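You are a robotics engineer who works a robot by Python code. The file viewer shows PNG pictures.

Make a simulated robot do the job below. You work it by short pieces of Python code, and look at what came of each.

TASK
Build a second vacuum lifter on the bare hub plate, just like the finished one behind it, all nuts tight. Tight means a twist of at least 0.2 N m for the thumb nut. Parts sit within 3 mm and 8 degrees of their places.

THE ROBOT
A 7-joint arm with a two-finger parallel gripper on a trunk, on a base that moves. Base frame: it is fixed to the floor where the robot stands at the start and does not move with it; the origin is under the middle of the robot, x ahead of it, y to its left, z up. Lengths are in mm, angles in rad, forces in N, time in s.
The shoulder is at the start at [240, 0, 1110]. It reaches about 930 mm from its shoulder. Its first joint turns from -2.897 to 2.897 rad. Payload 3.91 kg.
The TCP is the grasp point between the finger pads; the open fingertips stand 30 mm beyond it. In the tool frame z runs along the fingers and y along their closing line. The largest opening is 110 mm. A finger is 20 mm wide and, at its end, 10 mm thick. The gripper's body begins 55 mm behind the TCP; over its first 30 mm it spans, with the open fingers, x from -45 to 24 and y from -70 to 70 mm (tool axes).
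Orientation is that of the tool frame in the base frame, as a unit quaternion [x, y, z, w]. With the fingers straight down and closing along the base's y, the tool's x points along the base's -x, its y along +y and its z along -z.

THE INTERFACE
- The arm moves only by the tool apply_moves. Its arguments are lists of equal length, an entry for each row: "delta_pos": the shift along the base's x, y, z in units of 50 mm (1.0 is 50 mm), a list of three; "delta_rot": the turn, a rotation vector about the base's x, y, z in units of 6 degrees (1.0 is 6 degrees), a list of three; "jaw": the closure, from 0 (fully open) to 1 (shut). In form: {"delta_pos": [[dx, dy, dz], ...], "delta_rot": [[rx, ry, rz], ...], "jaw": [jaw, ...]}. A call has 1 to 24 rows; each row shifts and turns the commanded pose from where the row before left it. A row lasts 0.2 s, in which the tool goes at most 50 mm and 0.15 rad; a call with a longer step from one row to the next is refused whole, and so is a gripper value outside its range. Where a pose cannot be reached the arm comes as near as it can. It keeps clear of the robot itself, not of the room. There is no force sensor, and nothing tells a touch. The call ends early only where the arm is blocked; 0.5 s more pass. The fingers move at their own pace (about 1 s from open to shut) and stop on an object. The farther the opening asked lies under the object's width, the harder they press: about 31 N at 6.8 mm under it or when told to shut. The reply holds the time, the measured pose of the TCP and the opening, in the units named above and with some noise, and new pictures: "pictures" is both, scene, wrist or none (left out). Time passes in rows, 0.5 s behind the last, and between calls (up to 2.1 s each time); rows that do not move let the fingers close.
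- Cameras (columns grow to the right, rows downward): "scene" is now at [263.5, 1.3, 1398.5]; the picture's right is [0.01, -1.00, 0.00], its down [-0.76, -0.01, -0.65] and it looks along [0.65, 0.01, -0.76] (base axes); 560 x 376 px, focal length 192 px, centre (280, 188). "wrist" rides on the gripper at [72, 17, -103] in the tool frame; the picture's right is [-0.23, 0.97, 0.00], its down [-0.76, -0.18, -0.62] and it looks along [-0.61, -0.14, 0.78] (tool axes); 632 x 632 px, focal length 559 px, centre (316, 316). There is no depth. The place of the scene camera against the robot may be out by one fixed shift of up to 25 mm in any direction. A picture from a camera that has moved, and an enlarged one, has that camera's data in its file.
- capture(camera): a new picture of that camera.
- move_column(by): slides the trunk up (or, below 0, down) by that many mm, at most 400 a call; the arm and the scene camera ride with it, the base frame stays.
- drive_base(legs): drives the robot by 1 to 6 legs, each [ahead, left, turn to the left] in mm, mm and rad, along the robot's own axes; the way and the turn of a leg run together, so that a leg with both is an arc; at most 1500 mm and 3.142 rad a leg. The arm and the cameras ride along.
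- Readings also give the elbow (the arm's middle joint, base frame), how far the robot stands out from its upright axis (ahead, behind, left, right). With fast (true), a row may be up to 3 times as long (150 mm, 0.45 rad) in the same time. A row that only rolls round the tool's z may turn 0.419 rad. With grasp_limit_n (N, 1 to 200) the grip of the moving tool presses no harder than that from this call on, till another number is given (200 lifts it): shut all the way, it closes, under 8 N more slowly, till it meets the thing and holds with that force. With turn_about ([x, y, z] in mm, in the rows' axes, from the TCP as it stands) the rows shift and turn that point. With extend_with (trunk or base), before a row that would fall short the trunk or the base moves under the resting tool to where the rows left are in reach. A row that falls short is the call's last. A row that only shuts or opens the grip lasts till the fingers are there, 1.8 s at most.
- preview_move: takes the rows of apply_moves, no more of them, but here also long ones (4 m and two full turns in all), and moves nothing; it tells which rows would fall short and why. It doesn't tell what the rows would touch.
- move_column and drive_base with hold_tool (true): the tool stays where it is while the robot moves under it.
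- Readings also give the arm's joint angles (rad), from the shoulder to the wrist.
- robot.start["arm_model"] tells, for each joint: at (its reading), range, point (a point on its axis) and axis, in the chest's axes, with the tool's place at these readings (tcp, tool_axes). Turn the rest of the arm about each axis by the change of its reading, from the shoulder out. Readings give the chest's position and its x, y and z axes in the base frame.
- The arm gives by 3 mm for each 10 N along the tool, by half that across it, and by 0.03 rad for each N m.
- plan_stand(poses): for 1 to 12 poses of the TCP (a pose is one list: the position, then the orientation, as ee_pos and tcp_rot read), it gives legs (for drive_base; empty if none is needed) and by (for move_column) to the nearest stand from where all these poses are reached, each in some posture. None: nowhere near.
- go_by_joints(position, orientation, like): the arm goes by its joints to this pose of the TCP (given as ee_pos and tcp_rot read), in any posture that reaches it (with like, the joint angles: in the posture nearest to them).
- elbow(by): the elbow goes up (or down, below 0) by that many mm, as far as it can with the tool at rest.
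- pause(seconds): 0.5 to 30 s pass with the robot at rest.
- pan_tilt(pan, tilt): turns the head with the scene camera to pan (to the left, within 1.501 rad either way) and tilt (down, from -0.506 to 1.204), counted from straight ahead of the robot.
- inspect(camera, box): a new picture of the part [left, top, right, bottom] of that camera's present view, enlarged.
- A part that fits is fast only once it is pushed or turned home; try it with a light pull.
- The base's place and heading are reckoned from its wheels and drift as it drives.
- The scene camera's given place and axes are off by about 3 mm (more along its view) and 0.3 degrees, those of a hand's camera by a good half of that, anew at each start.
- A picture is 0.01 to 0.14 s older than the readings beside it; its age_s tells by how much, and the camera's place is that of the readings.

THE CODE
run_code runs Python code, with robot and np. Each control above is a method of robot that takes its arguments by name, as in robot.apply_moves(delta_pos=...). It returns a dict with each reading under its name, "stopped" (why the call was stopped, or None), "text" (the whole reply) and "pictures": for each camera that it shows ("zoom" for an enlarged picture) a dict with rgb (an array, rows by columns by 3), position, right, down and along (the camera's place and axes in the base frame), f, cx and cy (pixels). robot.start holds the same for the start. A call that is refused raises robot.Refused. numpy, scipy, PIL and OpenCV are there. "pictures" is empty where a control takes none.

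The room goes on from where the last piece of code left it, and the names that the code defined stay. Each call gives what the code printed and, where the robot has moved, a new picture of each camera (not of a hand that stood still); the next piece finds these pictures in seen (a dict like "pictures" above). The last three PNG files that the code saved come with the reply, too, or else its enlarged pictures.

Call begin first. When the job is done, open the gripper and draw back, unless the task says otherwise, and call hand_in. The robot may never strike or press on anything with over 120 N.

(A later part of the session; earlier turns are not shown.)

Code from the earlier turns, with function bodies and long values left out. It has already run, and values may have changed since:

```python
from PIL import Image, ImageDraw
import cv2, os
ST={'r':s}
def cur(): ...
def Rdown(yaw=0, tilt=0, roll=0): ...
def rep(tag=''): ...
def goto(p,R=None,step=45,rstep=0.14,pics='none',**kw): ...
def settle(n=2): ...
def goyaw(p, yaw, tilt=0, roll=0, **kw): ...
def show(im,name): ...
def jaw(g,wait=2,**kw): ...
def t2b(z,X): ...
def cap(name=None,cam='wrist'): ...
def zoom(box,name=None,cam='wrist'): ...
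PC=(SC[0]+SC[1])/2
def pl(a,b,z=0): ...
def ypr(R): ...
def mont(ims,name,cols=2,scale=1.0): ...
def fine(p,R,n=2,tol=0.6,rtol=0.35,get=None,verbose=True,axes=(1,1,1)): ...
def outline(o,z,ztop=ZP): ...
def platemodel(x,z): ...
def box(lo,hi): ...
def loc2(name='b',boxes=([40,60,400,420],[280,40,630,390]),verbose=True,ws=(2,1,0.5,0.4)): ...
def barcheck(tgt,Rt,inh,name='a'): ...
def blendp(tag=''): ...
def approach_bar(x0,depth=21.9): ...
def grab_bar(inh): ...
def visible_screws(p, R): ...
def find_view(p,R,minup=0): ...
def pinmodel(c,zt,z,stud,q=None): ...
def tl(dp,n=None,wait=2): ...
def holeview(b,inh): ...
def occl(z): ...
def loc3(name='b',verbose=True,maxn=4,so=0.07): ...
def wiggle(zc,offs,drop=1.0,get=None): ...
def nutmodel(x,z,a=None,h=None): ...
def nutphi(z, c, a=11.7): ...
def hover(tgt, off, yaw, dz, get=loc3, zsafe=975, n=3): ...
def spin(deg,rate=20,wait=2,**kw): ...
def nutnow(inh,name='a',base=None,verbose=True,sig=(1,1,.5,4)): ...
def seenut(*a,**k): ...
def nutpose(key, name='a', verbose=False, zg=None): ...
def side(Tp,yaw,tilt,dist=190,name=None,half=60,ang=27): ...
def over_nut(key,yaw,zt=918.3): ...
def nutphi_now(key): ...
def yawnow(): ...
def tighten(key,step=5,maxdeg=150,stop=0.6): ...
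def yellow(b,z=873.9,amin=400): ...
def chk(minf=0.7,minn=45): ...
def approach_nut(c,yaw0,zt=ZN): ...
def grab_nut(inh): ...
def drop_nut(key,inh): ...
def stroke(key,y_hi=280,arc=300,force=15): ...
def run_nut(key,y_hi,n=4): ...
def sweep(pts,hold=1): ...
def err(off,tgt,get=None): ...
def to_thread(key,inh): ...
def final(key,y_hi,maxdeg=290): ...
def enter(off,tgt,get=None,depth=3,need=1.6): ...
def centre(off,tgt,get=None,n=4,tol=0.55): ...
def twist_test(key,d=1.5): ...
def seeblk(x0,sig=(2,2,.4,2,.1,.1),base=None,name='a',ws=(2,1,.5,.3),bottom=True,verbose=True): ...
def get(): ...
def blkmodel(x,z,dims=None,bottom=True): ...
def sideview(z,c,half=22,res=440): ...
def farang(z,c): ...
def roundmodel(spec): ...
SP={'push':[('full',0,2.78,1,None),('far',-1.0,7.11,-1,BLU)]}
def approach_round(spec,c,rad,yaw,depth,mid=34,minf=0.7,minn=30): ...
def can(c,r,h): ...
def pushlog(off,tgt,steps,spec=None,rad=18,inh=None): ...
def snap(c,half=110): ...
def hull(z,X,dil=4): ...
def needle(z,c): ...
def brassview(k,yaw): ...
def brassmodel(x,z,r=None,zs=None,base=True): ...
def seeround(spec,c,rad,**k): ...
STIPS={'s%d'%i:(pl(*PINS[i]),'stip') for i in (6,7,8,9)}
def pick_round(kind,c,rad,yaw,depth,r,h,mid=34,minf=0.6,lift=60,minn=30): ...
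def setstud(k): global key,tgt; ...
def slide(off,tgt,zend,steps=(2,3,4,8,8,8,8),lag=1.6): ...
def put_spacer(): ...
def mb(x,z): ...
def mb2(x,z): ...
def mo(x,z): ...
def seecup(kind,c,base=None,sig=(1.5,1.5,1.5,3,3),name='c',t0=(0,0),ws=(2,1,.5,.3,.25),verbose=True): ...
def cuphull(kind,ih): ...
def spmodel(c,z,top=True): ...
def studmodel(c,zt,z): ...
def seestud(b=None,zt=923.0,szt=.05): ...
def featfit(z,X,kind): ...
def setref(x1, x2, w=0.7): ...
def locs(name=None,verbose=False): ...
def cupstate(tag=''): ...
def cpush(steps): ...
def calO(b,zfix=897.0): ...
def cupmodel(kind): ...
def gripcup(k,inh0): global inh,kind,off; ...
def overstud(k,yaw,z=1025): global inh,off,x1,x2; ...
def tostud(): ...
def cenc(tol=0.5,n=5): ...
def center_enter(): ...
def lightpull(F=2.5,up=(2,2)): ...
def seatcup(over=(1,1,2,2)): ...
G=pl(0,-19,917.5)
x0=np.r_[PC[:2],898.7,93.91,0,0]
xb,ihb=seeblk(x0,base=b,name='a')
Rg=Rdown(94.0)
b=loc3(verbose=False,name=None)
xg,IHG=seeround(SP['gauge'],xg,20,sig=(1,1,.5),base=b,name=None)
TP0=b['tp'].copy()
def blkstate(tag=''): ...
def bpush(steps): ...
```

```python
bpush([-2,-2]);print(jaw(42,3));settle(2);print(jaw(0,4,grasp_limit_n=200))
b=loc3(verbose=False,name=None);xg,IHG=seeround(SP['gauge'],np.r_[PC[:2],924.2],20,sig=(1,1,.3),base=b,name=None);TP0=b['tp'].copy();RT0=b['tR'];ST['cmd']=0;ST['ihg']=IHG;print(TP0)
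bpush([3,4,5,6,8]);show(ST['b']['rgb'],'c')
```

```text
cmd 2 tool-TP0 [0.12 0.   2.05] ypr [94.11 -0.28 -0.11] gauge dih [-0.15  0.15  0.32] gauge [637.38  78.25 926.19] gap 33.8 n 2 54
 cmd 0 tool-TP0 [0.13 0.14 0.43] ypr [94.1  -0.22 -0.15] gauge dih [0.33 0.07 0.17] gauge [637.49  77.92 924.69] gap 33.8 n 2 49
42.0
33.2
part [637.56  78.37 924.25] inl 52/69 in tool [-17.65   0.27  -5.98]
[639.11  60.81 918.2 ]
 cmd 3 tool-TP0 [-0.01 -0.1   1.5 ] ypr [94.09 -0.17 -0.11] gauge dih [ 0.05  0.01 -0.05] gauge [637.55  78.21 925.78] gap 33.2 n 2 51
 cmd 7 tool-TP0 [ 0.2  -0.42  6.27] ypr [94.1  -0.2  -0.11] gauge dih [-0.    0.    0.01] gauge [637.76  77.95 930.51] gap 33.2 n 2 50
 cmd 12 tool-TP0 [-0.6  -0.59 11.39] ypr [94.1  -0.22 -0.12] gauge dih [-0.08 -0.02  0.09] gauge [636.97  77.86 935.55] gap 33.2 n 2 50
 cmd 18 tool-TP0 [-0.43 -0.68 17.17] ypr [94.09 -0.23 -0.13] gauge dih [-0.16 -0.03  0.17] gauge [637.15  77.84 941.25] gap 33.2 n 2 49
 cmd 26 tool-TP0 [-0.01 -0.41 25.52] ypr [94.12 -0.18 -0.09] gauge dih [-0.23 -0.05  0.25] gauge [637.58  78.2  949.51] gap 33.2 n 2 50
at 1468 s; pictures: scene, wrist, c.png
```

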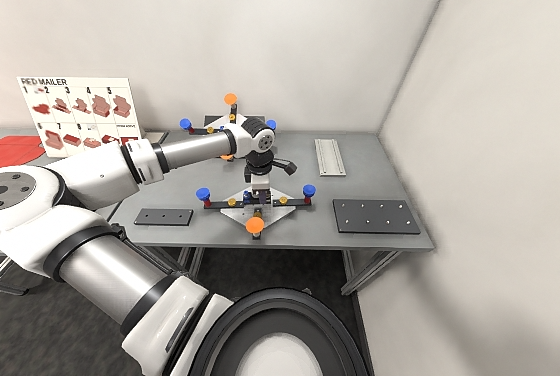

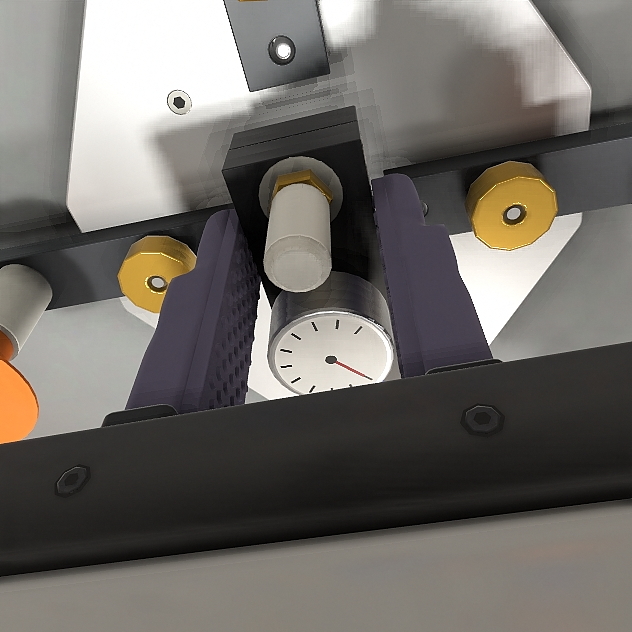

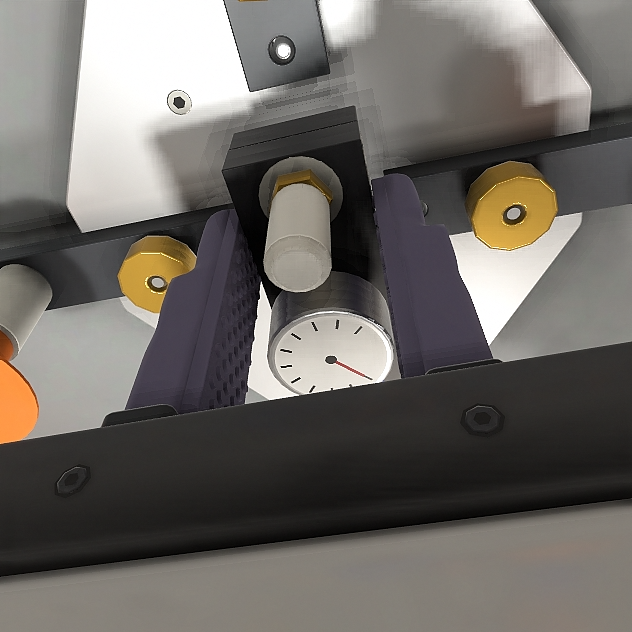

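```python
e,_=bpush([-13])
for i in range(4):
    if abs(e[:2]).max()<0.55: break
    tl(np.r_[np.where(abs(e[:2])>0.55,-np.sign(e[:2]),0),0],1);e,_=blkstate('c')
e,_=bpush([-2,-1,-1,-1]);show(ST['b']['rgb'],'c')
```

```text
cmd 13 tool-TP0 [ 0.33 -0.4  11.95] ypr [94.07 -0.2  -0.15] gauge dih [-0.27 -0.05  0.29] gauge [637.94  78.25 935.91] gap 33.2 n 2 49
rej s7 0.8888888888888888 18
 cmd 11 tool-TP0 [ 0.54 -0.32 10.3 ] ypr [94.03 -0.19 -0.08] gauge dih [-0.31 -0.06  0.34] gauge [638.16  78.37 934.21] gap 33.2 n 1 49
 cmd 10 tool-TP0 [ 0.53 -0.49  9.67] ypr [94.11 -0.2  -0.12] gauge dih [-0.33 -0.07  0.35] gauge [638.14  78.21 933.57] gap 33.2 n 2 48
 cmd 9 tool-TP0 [-0.32 -0.55  7.95] ypr [94.05 -0.18 -0.17] gauge dih [-0.29 -0.06  0.31] gauge [637.29  78.12 931.89] gap 33.2 n 2 48
 cmd 8 tool-TP0 [-0.24 -0.56  7.22] ypr [94.1  -0.19 -0.11] gauge dih [-0.35 -0.07  0.38] gauge [637.36  78.16 931.08] gap 33.2 n 2 48
at 1472 s; pictures: scene, wrist, c.png
```

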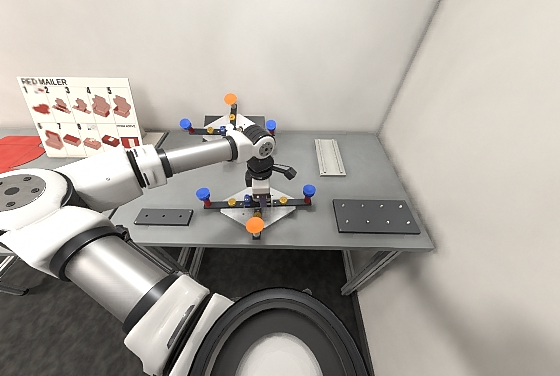

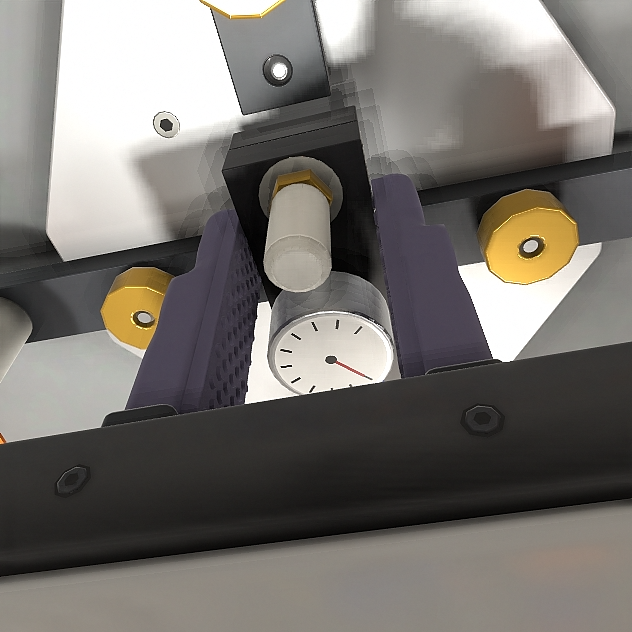

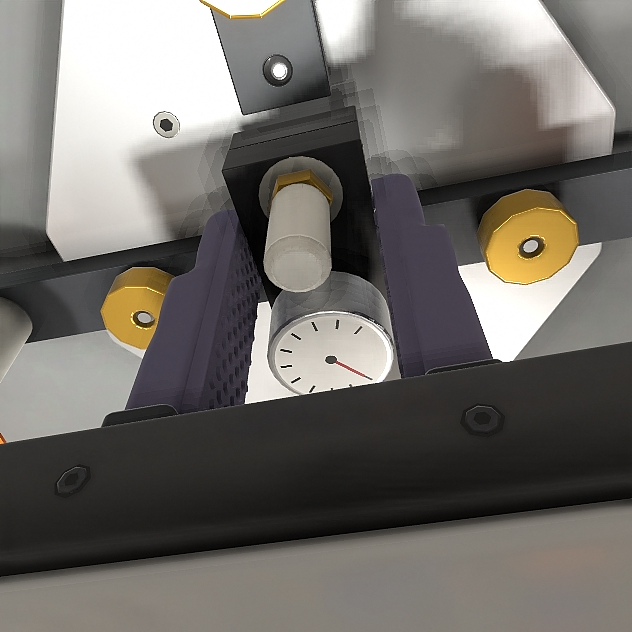

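```python
bpush([-3,-2,-2,-1]);print('press');bpush([-1,-1,-1,-2,-2,-1]);print('ease');bpush([4,3])
print(jaw(0,4,grasp_limit_n=2));blkstate('soft');bpush([2,2,2]);show(ST['b']['rgb'],'c')
```

```text
cmd 5 tool-TP0 [-0.24 -0.61  3.36] ypr [94.11 -0.19 -0.12] gauge dih [-0.23 -0.05  0.25] gauge [637.35  78.   927.36] gap 33.2 n 2 50
 cmd 3 tool-TP0 [-0.18 -0.04  1.68] ypr [94.1  -0.21 -0.15] gauge dih [-0.22 -0.04  0.24] gauge [637.4   78.55 925.69] gap 33.2 n 2 49
 cmd 1 tool-TP0 [-0.04 -0.05  0.08] ypr [94.11 -0.25 -0.1 ] gauge dih [-0.31 -0.06  0.33] gauge [637.55  78.62 924.01] gap 33.2 n 2 48
 cmd 0 tool-TP0 [ 0.   -0.05  0.03] ypr [94.12 -0.27 -0.07] gauge dih [-0.21 -0.04  0.22] gauge [637.59  78.52 924.07] gap 33.2 n 2 51
press
 cmd -1 tool-TP0 [-0.   -0.07  0.03] ypr [94.1  -0.27 -0.08] gauge dih [-0.31 -0.06  0.33] gauge [637.6   78.61 923.97] gap 33.2 n 2 47
 cmd -2 tool-TP0 [-0.01 -0.07  0.03] ypr [94.1  -0.27 -0.08] gauge dih [-0.25 -0.05  0.26] gauge [637.59  78.54 924.04] gap 33.2 n 2 50
 cmd -3 tool-TP0 [-0.02 -0.07  0.02] ypr [94.11 -0.29 -0.1 ] gauge dih [-0.33 -0.06  0.35] gauge [637.58  78.62 923.95] gap 33.2 n 2 48
rej s7 0.8235294117647058 17
 cmd -5 tool-TP0 [ 0.21  0.13 -0.2 ] ypr [94.02 -0.28 -0.02] gauge dih [-0.36 -0.07  0.38] gauge [637.84  78.86 923.69] gap 33.2 n 1 48
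rej s7 0.8823529411764706 17
 cmd -7 tool-TP0 [ 0.2   0.12 -0.16] ypr [94.   -0.29 -0.02] gauge dih [-0.37 -0.07  0.4 ] gauge [637.85  78.86 923.72] gap 33.2 n 1 48
rej s7 0.8823529411764706 17
 cmd -8 tool-TP0 [ 0.18  0.09 -0.15] ypr [94.01 -0.31 -0.06] gauge dih [-0.29 -0.07  0.29] gauge [637.82  78.74 923.84] gap 33.2 n 1 50
ease
 cmd -4 tool-TP0 [-0.03 -0.06 -0.02] ypr [94.11 -0.27 -0.14] gauge dih [-0.32 -0.08  0.33] gauge [637.58  78.63 923.91] gap 33.2 n 2 49
 cmd -1 tool-TP0 [-0.01 -0.03 -0.02] ypr [94.12 -0.24 -0.1 ] gauge dih [-0.34 -0.08  0.35] gauge [637.61  78.68 923.89] gap 33.2 n 2 49
34.1
soft cmd -1 tool-TP0 [-0.05 -0.03 -0.02] ypr [94.1  -0.23 -0.15] gauge dih [-0.32 -0.08  0.32] gauge [637.57  78.66 923.92] gap 34.1 n 2 50
 cmd 1 tool-TP0 [-0.14 -0.11  0.4 ] ypr [94.11 -0.25 -0.08] gauge dih [-0.31 -0.04  0.31] gauge [637.44  78.57 924.36] gap 34.1 n 2 50
 cmd 3 tool-TP0 [-0.12 -0.11  2.1 ] ypr [94.12 -0.24 -0.13] gauge dih [-0.34  0.07  0.29] gauge [637.33  78.58 926.06] gap 34.1 n 2 55
 cmd 5 tool-TP0 [-0.04  0.17  4.23] ypr [94.13 -0.26 -0.13] gauge dih [-1.48  0.07  1.4 ] gauge [637.34  80.   927.1 ] gap 34.1 n 2 50
at 1484 s; pictures: scene, wrist, c.png
```

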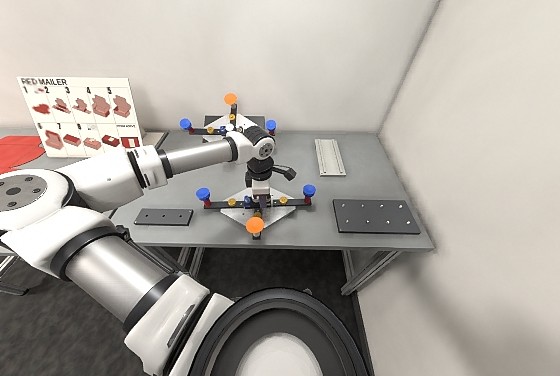

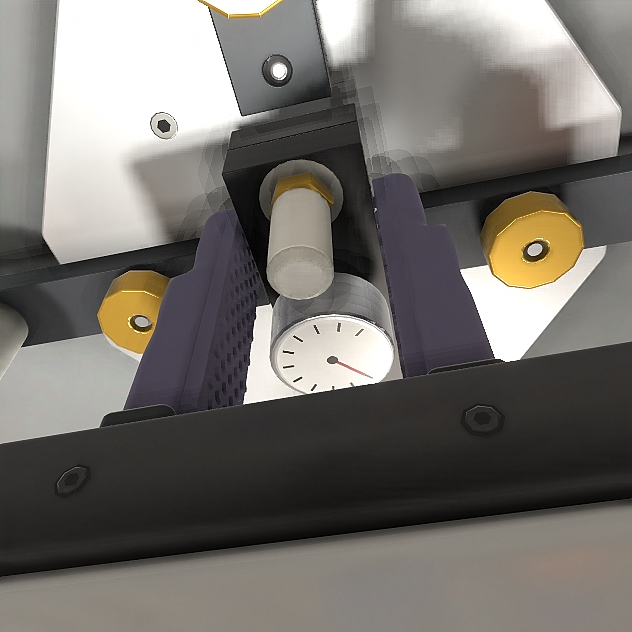

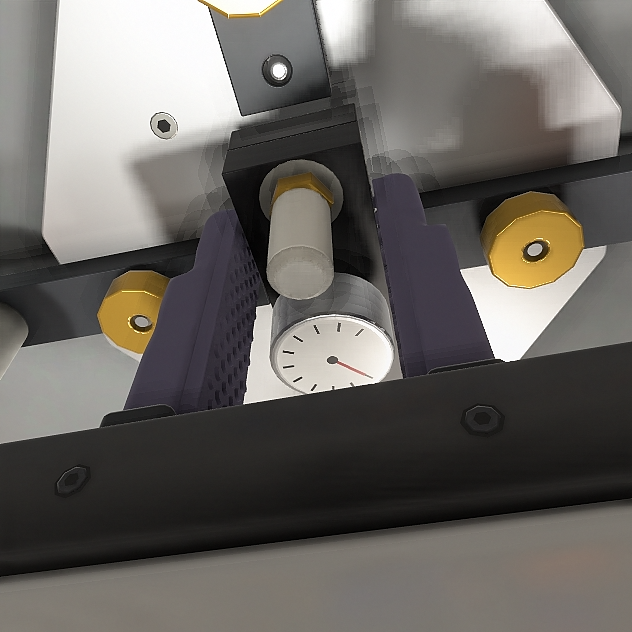

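```python
bpush([-2,-2,-1]);print(jaw(42,3));settle(2);blkstate('open');print(jaw(0,4,grasp_limit_n=200));blkstate('grip');bpush([-2,-2,3]);print(jaw(44,3));blkstate('open')
tl((0,0,20),3);tl((0,0,40));b=loc3();xb,ihb=seeblk(x0,base=b,name='a',sig=(2,2,1,2,1,1));seeround(SP['gauge'],np.r_[PC[:2],924],20,sig=(1,1,1),base=b,name=None);
```

```text
cmd 3 tool-TP0 [ 0.01 -0.04  3.02] ypr [94.08 -0.29 -0.13] gauge dih [-1.06  0.06  1.21] gauge [637.44  79.39 926.09] gap 34.1 n 2 56
 cmd 1 tool-TP0 [ 0.06 -0.04  0.76] ypr [94.1  -0.26 -0.13] gauge dih [-0.21 -0.02  0.93] gauge [637.62  78.54 924.09] gap 34.1 n 2 50
 cmd 0 tool-TP0 [ 0.02 -0.03  0.73] ypr [94.08 -0.26 -0.2 ] gauge dih [ 0.03 -0.02  0.65] gauge [637.6   78.3  924.34] gap 34.1 n 2 51
42.0
open cmd 0 tool-TP0 [ 0.01 -0.04 -0.25] ypr [94.09 -0.24 -0.21] gauge dih [-0.07 -0.04 -0.25] gauge [637.6   78.39 924.26] gap 42.0 n 2 50
33.3
grip cmd 0 tool-TP0 [ 0.01 -0.01 -0.26] ypr [94.09 -0.19 -0.2 ] gauge dih [-0.08 -0.04 -0.23] gauge [637.59  78.44 924.21] gap 33.3 n 2 50
 cmd -2 tool-TP0 [-0.38 -0.09 -0.25] ypr [94.07 -0.26 -0.24] gauge dih [-0.01 -0.03 -0.31] gauge [637.21  78.27 924.33] gap 33.3 n 2 51
 cmd -4 tool-TP0 [-0.34 -0.09 -0.28] ypr [94.07 -0.26 -0.19] gauge dih [-0.03 -0.03 -0.28] gauge [637.25  78.3  924.27] gap 33.3 n 2 50
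 cmd -1 tool-TP0 [-0.36 -0.08 -0.26] ypr [94.06 -0.24 -0.21] gauge dih [ 0.01 -0.02 -0.33] gauge [637.23  78.27 924.33] gap 33.3 n 2 51
44.2
open cmd -1 tool-TP0 [-0.39 -0.03 -1.29] ypr [94.08 -0.22 -0.2 ] gauge dih [ 0.07 -0.05 -1.35] gauge [637.21  78.26 924.31] gap 44.2 n 2 49
loc3 ['screw', 's7'] [0.07, 0.05] [638.94  60.2  976.21] [94.1  -0.27 -0.17] corr [0.54 0.44 0.37]
block [637.23  78.67 900.44  93.99   0.63   0.01] inl 51/77 in tool [-18.18   0.61  75.85] [179.89   0.9    0.18]
part [637.36  79.05 923.83] inl 102/116 in tool [-18.66   0.38  52.47]
at 1496 s; pictures: scene, wrist, b.png, a.png
```

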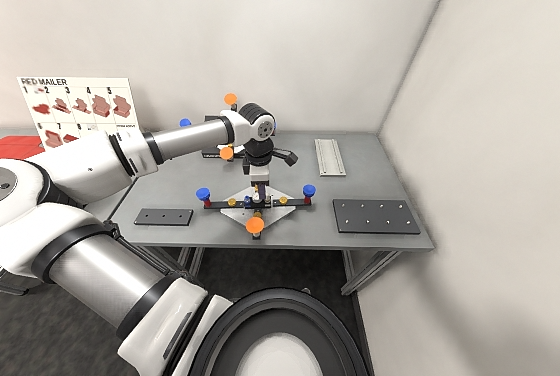

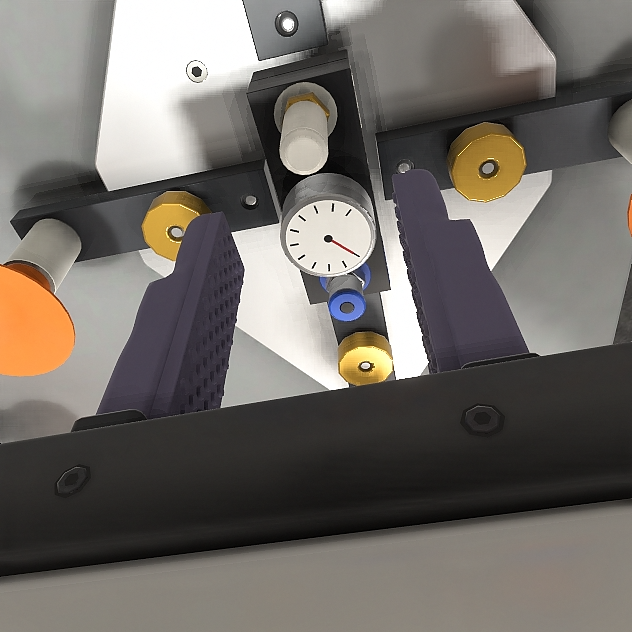

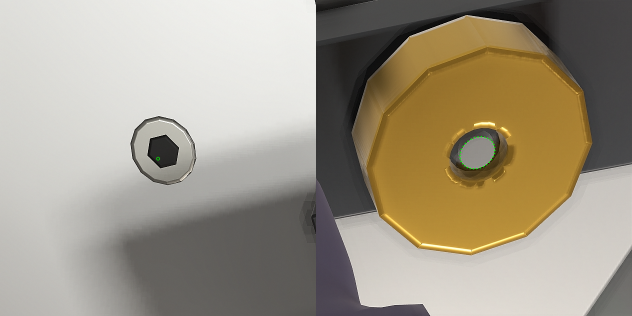

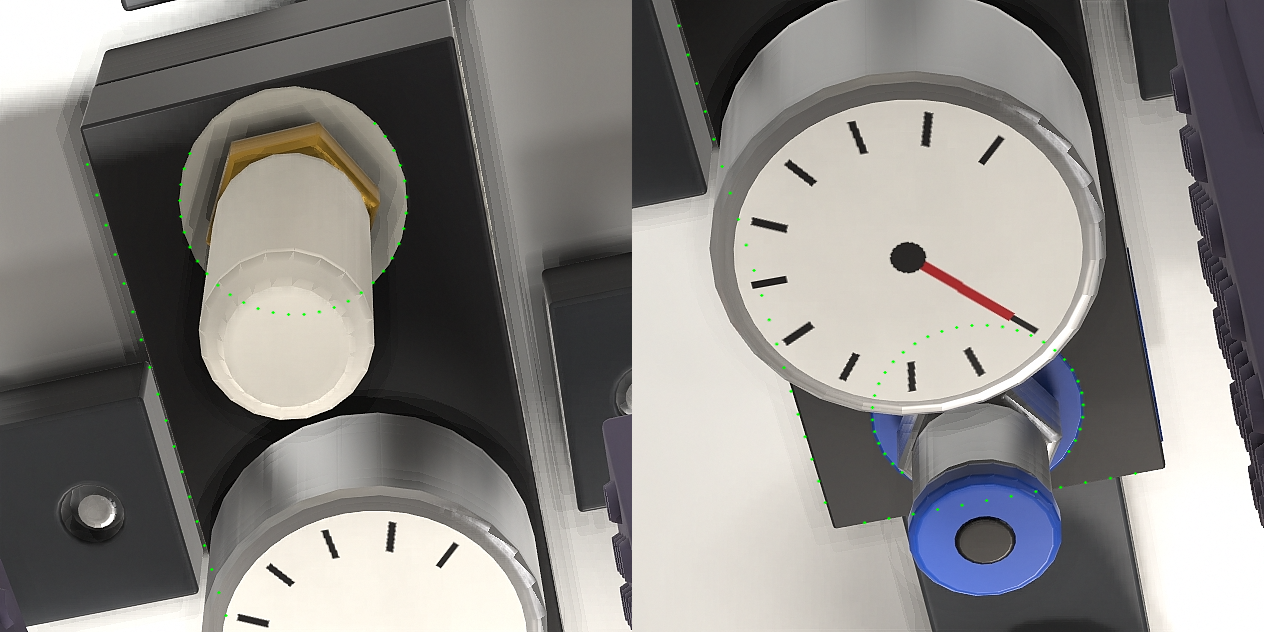

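```python
GA=np.r_[pl(-0.3,-0.1)[:2],924.0];SI=np.r_[pl(-0.3,-33.1)[:2],931.0];PU=np.r_[pl(-0.3,32.9)[:2],920.0]
b=loc3(verbose=False,name=None)
xs,_=seeround(SP['sil'],SI,16,sig=(1,1,2),base=b,name='a',ws=(2.5,1.2,.5,.3));SI=xs[:3]
xp,_=seeround(SP['push'],PU,12,sig=(.5,.5,5),base=b,name='c',ws=(3,1.5,.7,.3));PU=xp[:3]
def world(spec,c,rad,b):
    x_,ih=seeround(spec,c,rad,sig=(.3,.3,3),base=b,name=None,verbose=False,ws=(2.5,1.2,.5,.3));return x_[:3],ST['inl']
def softtest(c,depth,gap,refs,F=2,up=(2,2)):
    jaw(gap,1);p=np.r_[c[:2],c[2]+depth];q_,_=cur();goto([p[0],p[1],max(q_[2],975)],Rdown(94),step=20);goto(p+[0,0,18],Rdown(94),step=12);settle()
    b=fine(p+[0,0,16],Rdown(94),n=2,get=lambda:loc3(verbose=False,name=None),tol=0.6)
    b=fine(p,Rdown(94),n=3,get=lambda:loc3(verbose=False,name=None),tol=0.6)
    print('gap',jaw(0,6,grasp_limit_n=F));ims=[]
    pos={k:v[1] for k,v in refs.items()};b=loc3(verbose=False,name=None);z0=b['tp'][2];ims.append(b['rgb'])
    def log(b):
        s_=''
        for k,(spec,_,rad) in refs.items():
            pos[k],n=world(spec,pos[k],rad,b);s_+=' %s %s (%d)'%(k,pos[k],n)
        print('tool dz %.2f'%(b['tp'][2]-z0),s_,'gap',b['gap'])
    log(b)
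    for d in up: tl((0,0,d),d);b=loc3(verbose=False,name=None);log(b)
    ims.append(b['rgb']);mont(ims,'d')
    return log
log=softtest(GA,20,44,dict(sil=(SP['sil'],SI,16),gauge=(SP['gauge'],GA,20)))
```

```text
part [639.81  46.88 929.67] inl 99/100 in tool [13.58  0.22 46.47]
part [635.04 111.81 919.84] inl 69/76 in tool [-51.48   0.37  56.6 ]
rej s7 0.8235294117647058 17
fine: left [-0.25  0.54  0.54] [-0.19  0.23 -0.12] after 1
rej s6 0.75 20
rej s7 0.7777777777777778 18
rej s6 0.6666666666666666 18
rej s7 0.8 20
fine: left [ 0.68 -0.38 -0.58] [-0.23  0.18 -0.12] after 3
gap 31.6
tool dz 0.00  sil [639.49  46.79 929.88] (94) gauge [637.06  79.12 923.79] (86) gap 31.6
tool dz 1.86  sil [639.47  46.77 929.8 ] (94) gauge [637.11  79.13 923.67] (91) gap 31.6
tool dz 3.59  sil [639.5   46.71 929.86] (97) gauge [637.29  79.11 923.66] (92) gap 31.6
at 1506 s; pictures: scene, wrist, a.png, c.png, d.png
```

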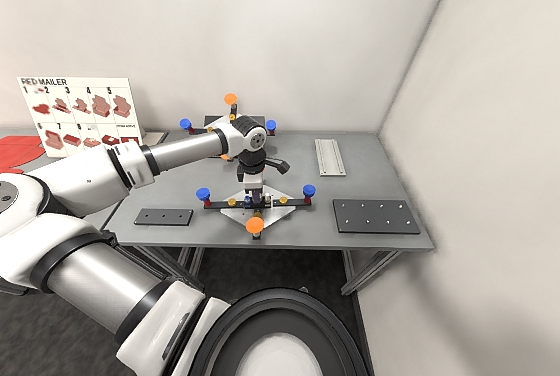

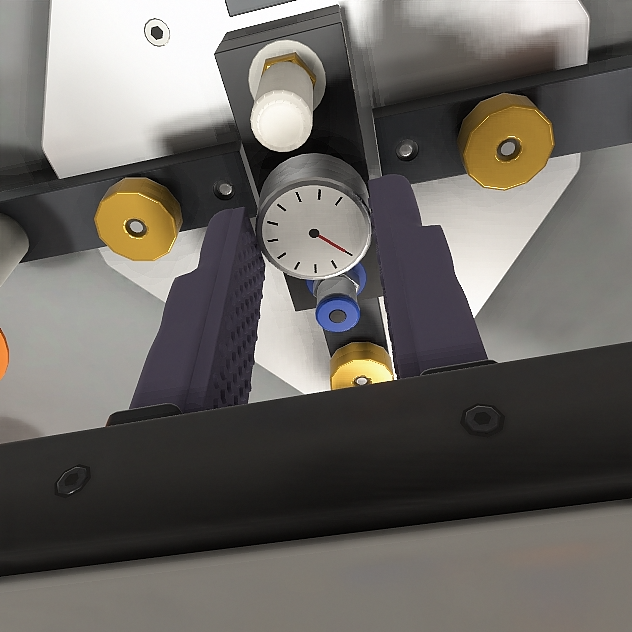

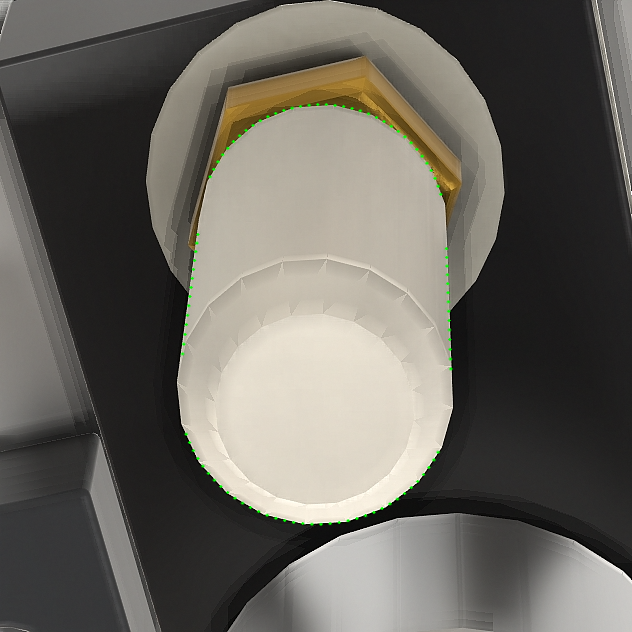

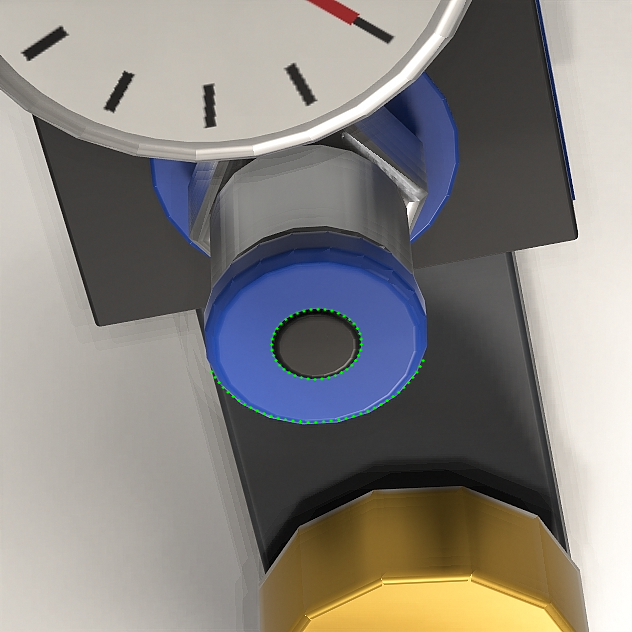

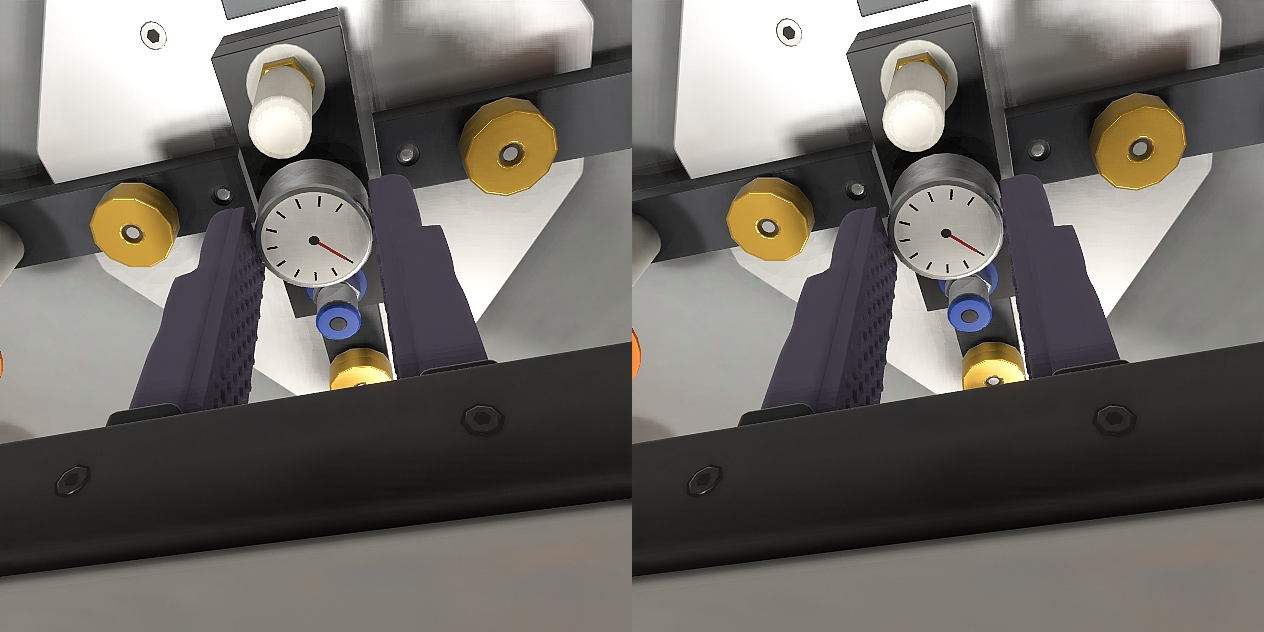

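```python
print(jaw(42,2));tl((0,0,-4),2)
b=loc3(verbose=False,name=None);x_,ih=seeround(SP['gauge'],GA,20,sig=(1,1,.3),base=b,name=None)
if abs(ih[1]-0.2)>0.6:
    tl((-np.sign(ih[1]-0.2),0,0),1);b=loc3(verbose=False,name=None);x_,ih=seeround(SP['gauge'],GA,20,sig=(1,1,.3),base=b,name=None)
print(jaw(0,6,grasp_limit_n=3.2));log(loc3(verbose=False,name=None))
for d in (2,1,1): tl((0,0,d),d);log(loc3(verbose=False,name=None))
show(cap()['rgb'],'d')
```

```text
41.6
rej s6 0.6666666666666666 18
rej s7 0.9375 16
part [637.45  79.06 923.67] inl 98/116 in tool [ 0.56  0.28 21.29]
31.4
rej s6 0.75 16
rej s7 0.9047619047619048 21
tool dz 0.28  sil [639.64  46.72 929.75] (97) gauge [637.44  79.06 923.66] (87) gap 31.4
rej s6 0.75 16
tool dz 1.94  sil [639.49  46.77 930.84] (84) gauge [637.1   78.93 925.2 ] (87) gap 31.4
tool dz 2.26  sil [639.56  46.82 931.24] (84) gauge [637.17  78.97 925.59] (89) gap 31.4
tool dz 3.65  sil [639.66  46.86 932.72] (85) gauge [637.27  79.07 926.92] (86) gap 31.4
at 1513 s; pictures: scene, wrist, d.png
```

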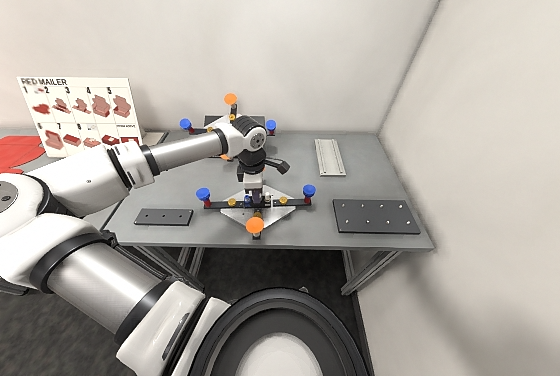

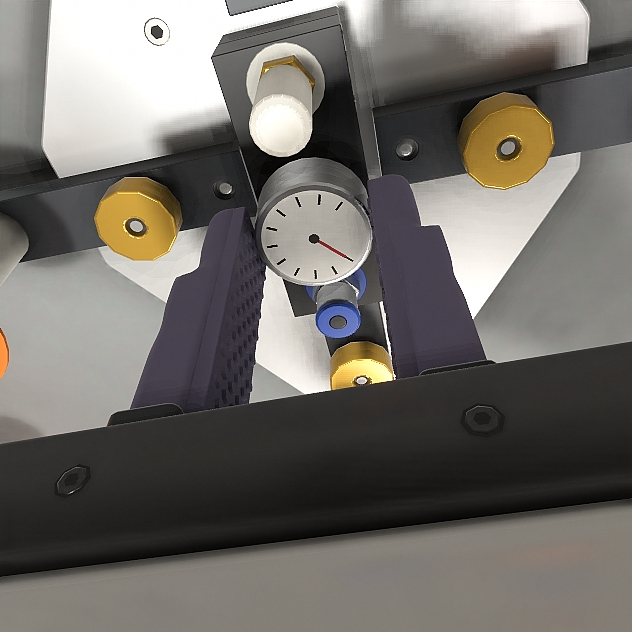

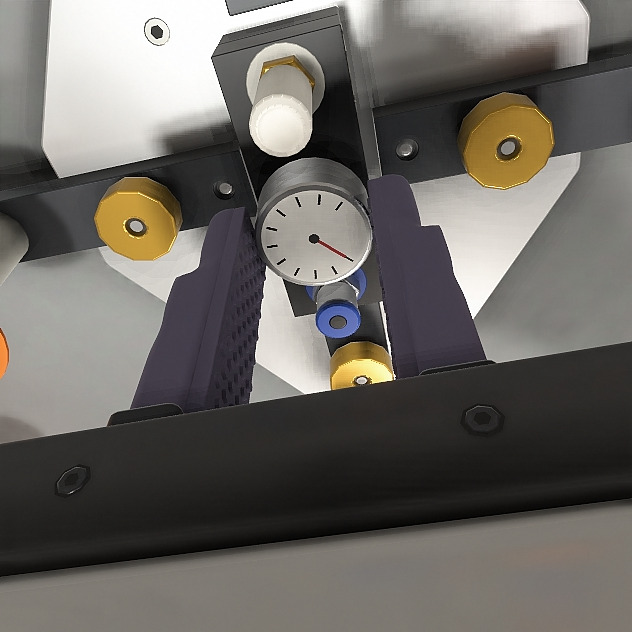

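```python
tl((0,0,-5),5);log(loc3(verbose=False,name=None));print(jaw(44,3));log(loc3(verbose=False,name=None));tl((0,0,30),3)
SI=np.array([639.6,46.8,929.8]);GA=np.array([637.3,79.05,923.7])
log=softtest(SI,16,26,dict(sil=(SP['sil'],SI,16),gauge=(SP['gauge'],GA,20)),F=2.5,up=(2,1))
```

```text
tool dz 0.62  sil [639.43  46.8  929.76] (94) gauge [637.02  79.05 923.89] (90) gap 31.4
44.4
tool dz -0.43  sil [639.62  46.75 929.96] (98) gauge [637.31  79.17 923.66] (97) gap 44.4
fine: left [ 0.61  0.23 -0.12] [-0.36  0.12 -0.09] after 2
fine: left [ 0.21 -0.38  0.08] [ 0.16  0.2  -0.08] after 2
gap 13.3
tool dz 0.00  sil [639.85  48.53 926.48] (38) gauge [637.23  78.66 924.38] (19) gap 13.3
tool dz 1.58  sil [639.49  46.68 931.96] (50) gauge [637.28  78.91 925.04] (16) gap 13.3
tool dz 3.80  sil [639.81  47.14 931.48] (46) gauge [637.46  78.35 923.85] (19) gap 13.3
at 1528 s; pictures: scene, wrist, d.png
```

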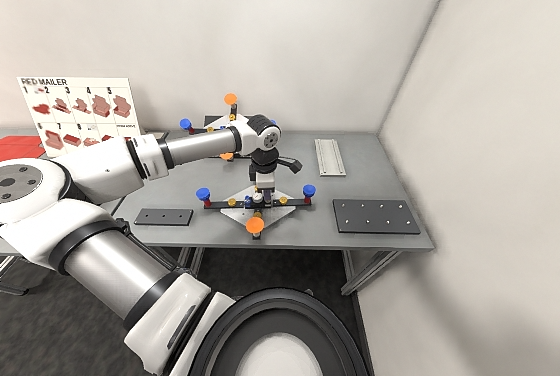

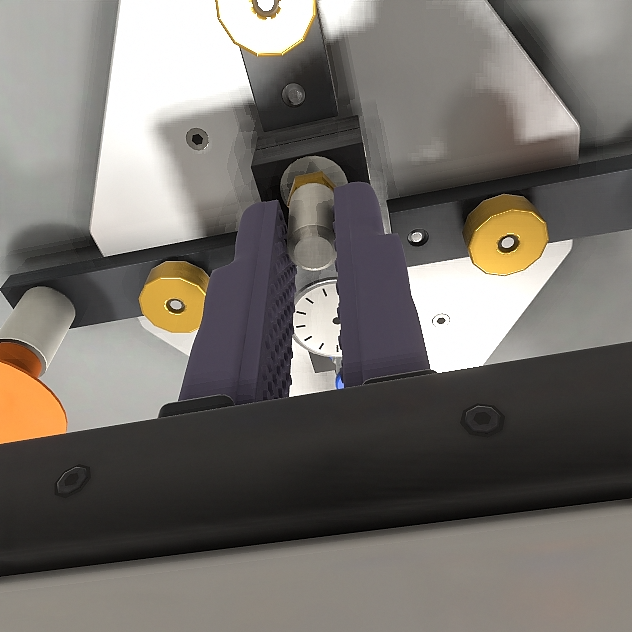

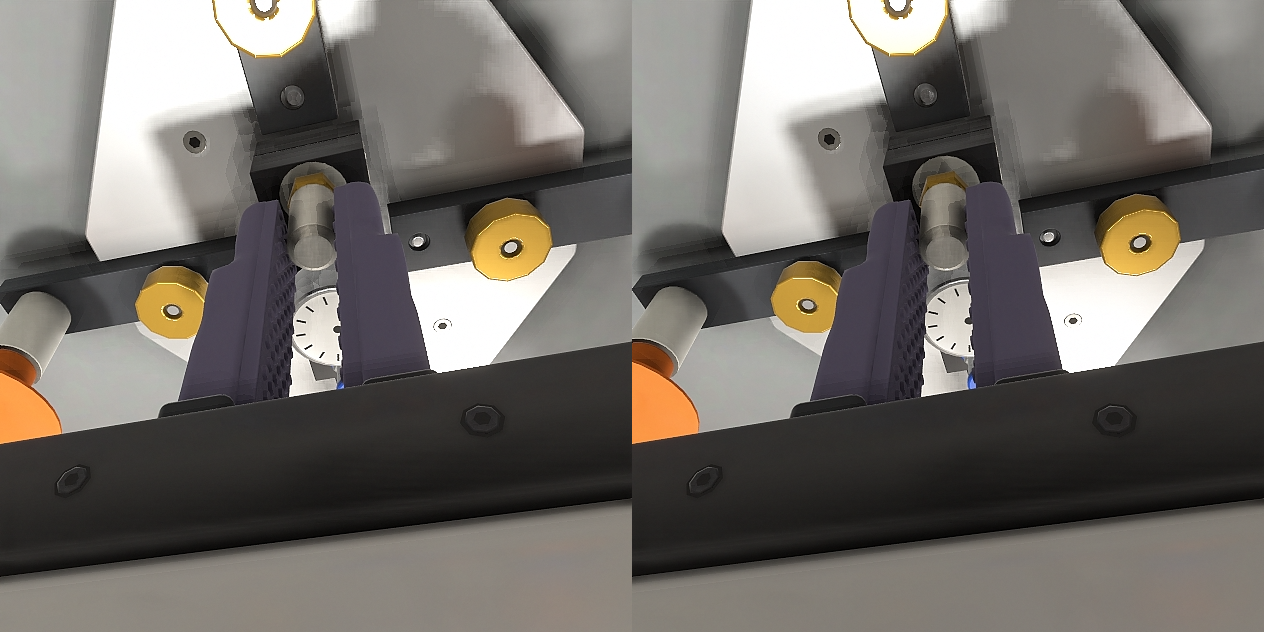

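```python
z=zoom([240,130,390,280]);show(z['rgb'],'a')
im=np.array(Image.open('d.png'))
A=im[110:290,230:410];B=im[110:290,632+230:632+410]
show(np.hstack([cv2.resize(A,None,fx=3.6,fy=3.6,interpolation=cv2.INTER_CUBIC),cv2.resize(B,None,fx=3.6,fy=3.6,interpolation=cv2.INTER_CUBIC)]),'c')
```

```text
at 1528 s; pictures: a.png, c.png
```

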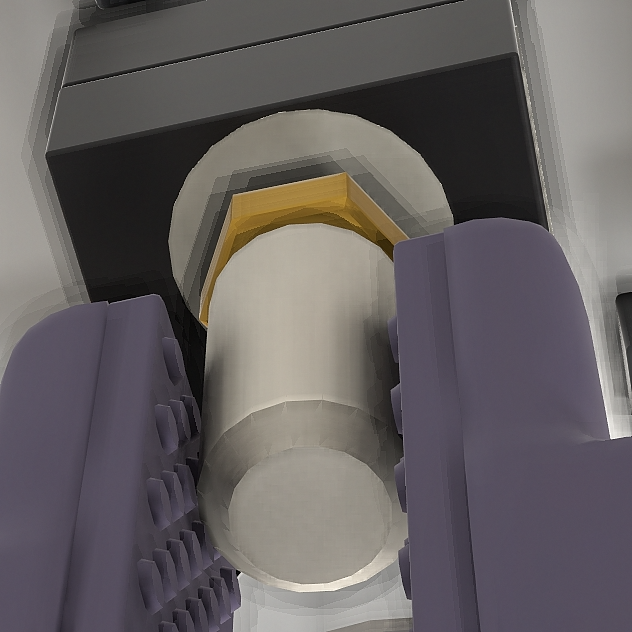

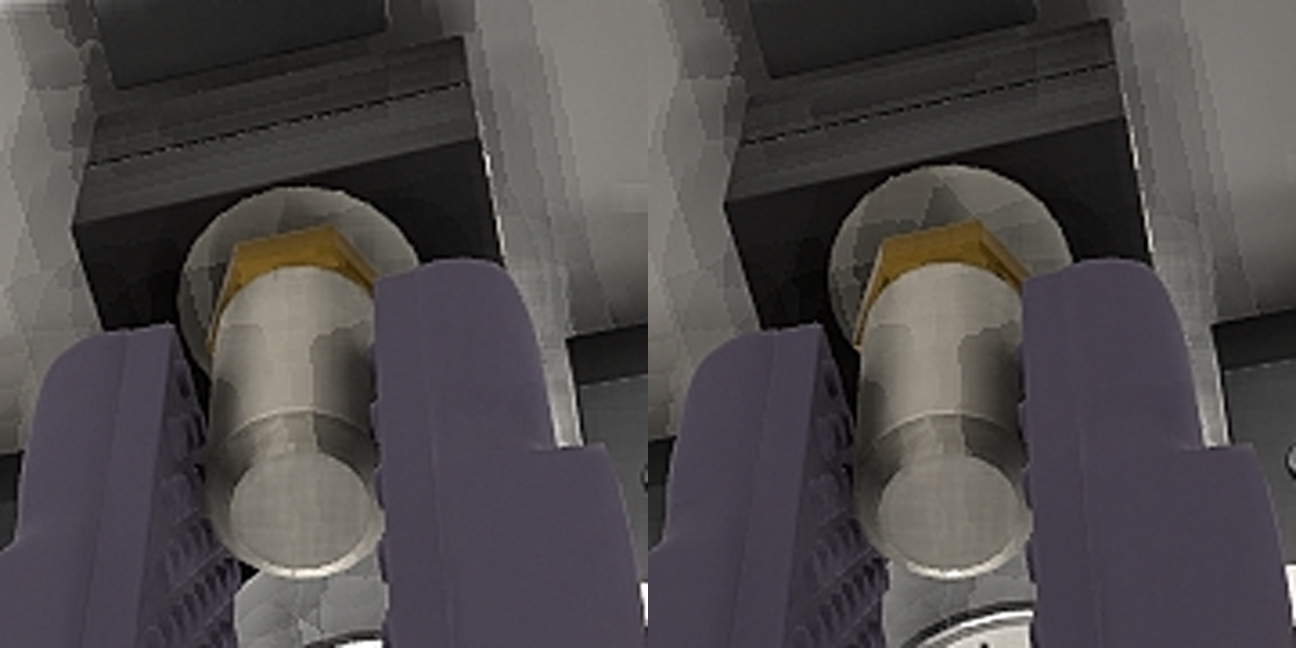

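```python
print(jaw(0,4,grasp_limit_n=200))
b=loc3();TP0=b['tp'].copy();print(TP0)
xs,IHS=seeround(SP['sil'],t2b(b,[0.3,0.3,16]),16,sig=(1,1,1.5),base=b,name='a',ws=(2.5,1.2,.5,.3))
ST['cmd']=0
def sstate(tag='',spec='sil',rad=16):
    b=loc3(verbose=False,name=None);ST['b']=b
    x_,ih=seeround(SP[spec],t2b(b,IHS),rad,sig=(.3,.3,1),base=b,name=None,verbose=False,ws=(1.5,.7,.3))
    print(tag,'cmd',ST['cmd'],'tool-TP0',b['tp']-TP0,'ypr',ypr(b['tR']),'dih',ih-IHS,'top',t2b(b,IHS),'n',b['nobs'],ST['inl']);return b['tp']-TP0
def spush(steps,**k):
    for dz in steps:
        tl((0,0,dz),max(1,abs(dz)//2));ST['cmd']+=dz;r=sstate(**k)
    return r
spush([4,6,12]);z=zoom([220,90,410,280]);show(z['rgb'],'c')
```

```text
12.6
loc3 ['screw', 's6', 's7'] [0.13, 0.08, 0.05] [639.42  46.94 948.96] [94.07  0.52 -0.11] corr [ 0.83  0.36 -0.24]
[639.42  46.94 948.96]
part [639.77  47.14 931.23] inl 44/50 in tool [-0.34 -0.33 17.73]
 cmd 4 tool-TP0 [0.21 0.1  4.03] ypr [94.09  0.59 -0.1 ] dih [ 0.98  0.32 -1.2 ] top [639.99  47.22 935.26] n 3 20
rej s6 0.8333333333333334 18
rej s7 0.7222222222222222 18
 cmd 10 tool-TP0 [0.41 0.13 9.68] ypr [94.05  0.59 -0.03] dih [ 0.97  0.32 -1.16] top [640.16  47.24 940.91] n 1 20
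 cmd 22 tool-TP0 [ 0.13  0.62 22.14] ypr [94.12  0.64 -0.08] dih [ 1.    0.32 -1.19] top [639.89  47.73 953.37] n 4 21
at 1533 s; pictures: scene, wrist, b.png, a.png, c.png
```

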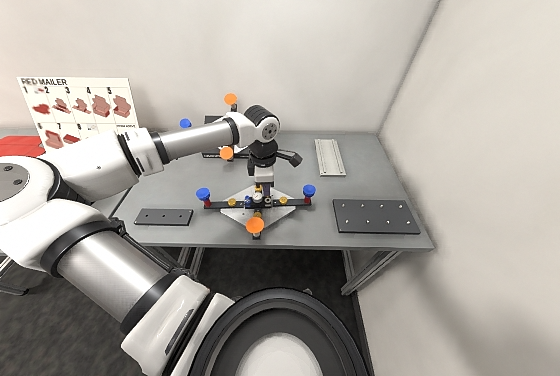

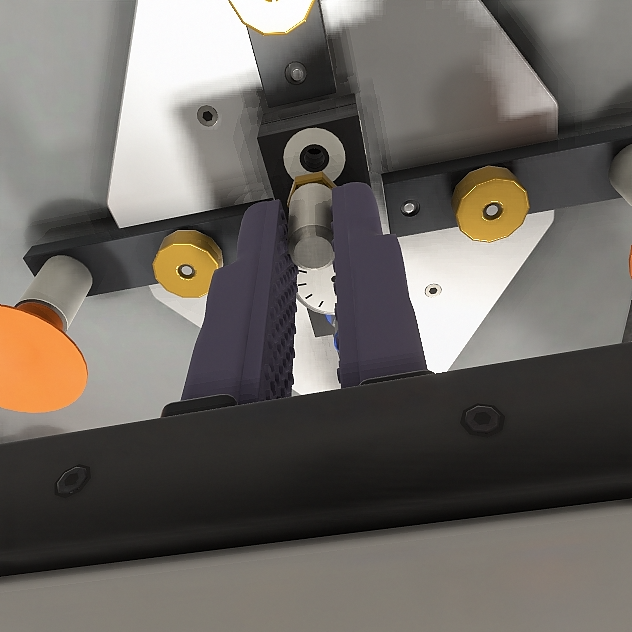

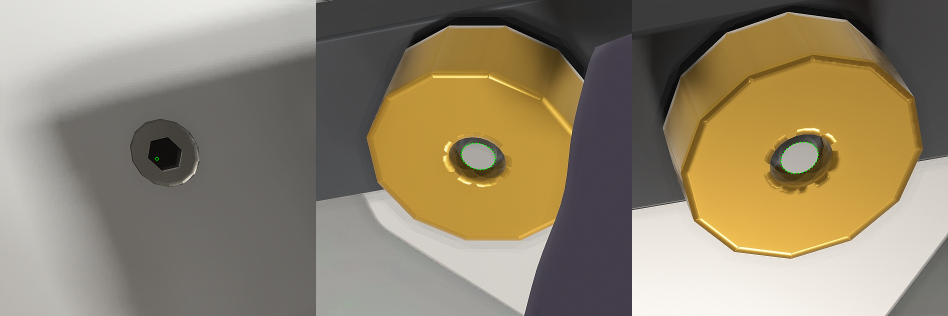

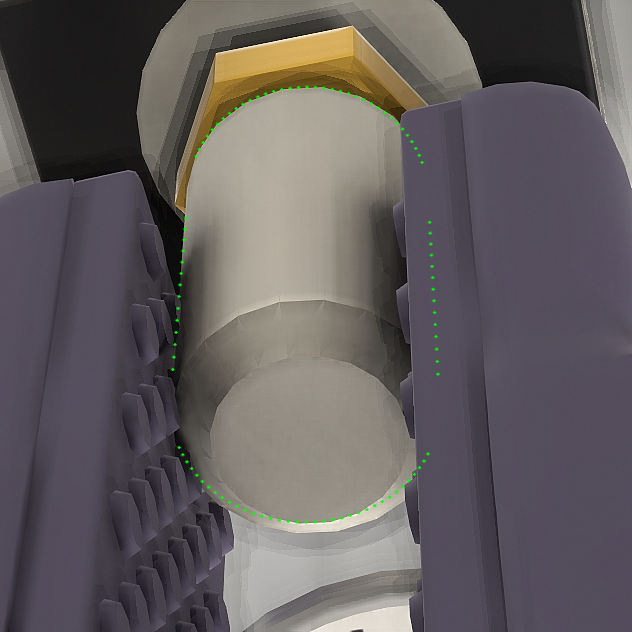

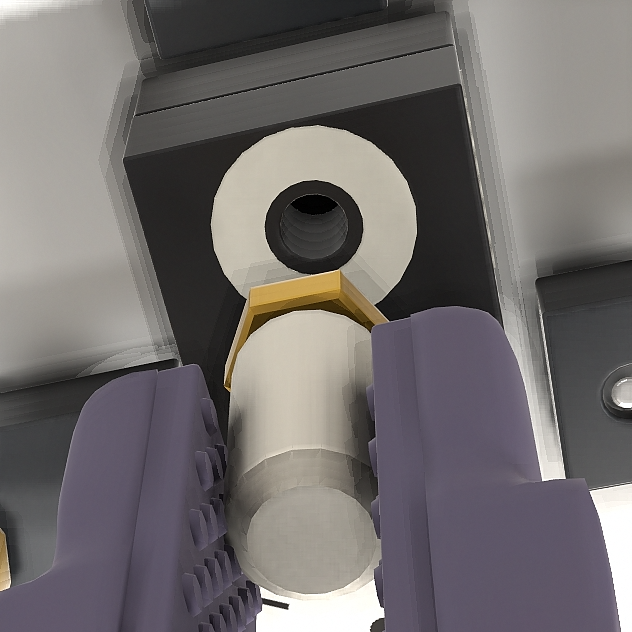

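```python
IHS=IHS+np.array([1.0,0.32,-1.19])
e=spush([-12]);t=np.array([0.15,0.05])
for i in range(5):
    d=e[:2]-t
    if abs(d).max()<0.5: break
    tl(np.r_[np.where(abs(d)>0.5,-np.sign(d),0),0],1);e=sstate('c')
e=spush([-2,-1,-1,-1,-1,-1]);z=zoom([220,90,410,280]);show(z['rgb'],'c')
```

```text
cmd 10 tool-TP0 [ 0.22  0.82 10.48] ypr [94.12  0.64 -0.09] dih [ 0.48  0.12 -0.95] top [639.74  46.91 942.91] n 4 27
c cmd 10 tool-TP0 [ 0.27 -0.27 10.55] ypr [94.11  0.58 -0.05] dih [ 0.45  0.13 -0.91] top [639.77  45.84 942.98] n 3 28
 cmd 8 tool-TP0 [ 0.26 -0.19  8.51] ypr [94.13  0.67 -0.08] dih [ 0.54  0.15 -1.02] top [639.78  45.89 940.94] n 4 26
 cmd 7 tool-TP0 [ 0.24 -0.26  7.44] ypr [94.11  0.64 -0.08] dih [ 0.77  0.24 -2.44] top [639.76  45.84 939.87] n 4 29
 cmd 6 tool-TP0 [ 0.23 -0.22  6.43] ypr [94.11  0.69 -0.07] dih [ 0.78  0.23 -2.45] top [639.74  45.86 938.87] n 4 30
 cmd 5 tool-TP0 [ 0.21 -0.28  5.35] ypr [94.11  0.65 -0.09] dih [ 0.51  0.15 -1.  ] top [639.74  45.81 937.78] n 4 26
 cmd 4 tool-TP0 [ 0.23 -0.18  4.42] ypr [94.12  0.54 -0.08] dih [ 0.46  0.15 -0.97] top [639.74  45.94 936.85] n 3 26
 cmd 3 tool-TP0 [ 0.14 -0.29  3.69] ypr [94.13  0.37 -0.12] dih [ 0.32  0.09 -0.77] top [639.66  45.88 936.12] n 4 27
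at 1540 s; pictures: scene, wrist, c.png
```

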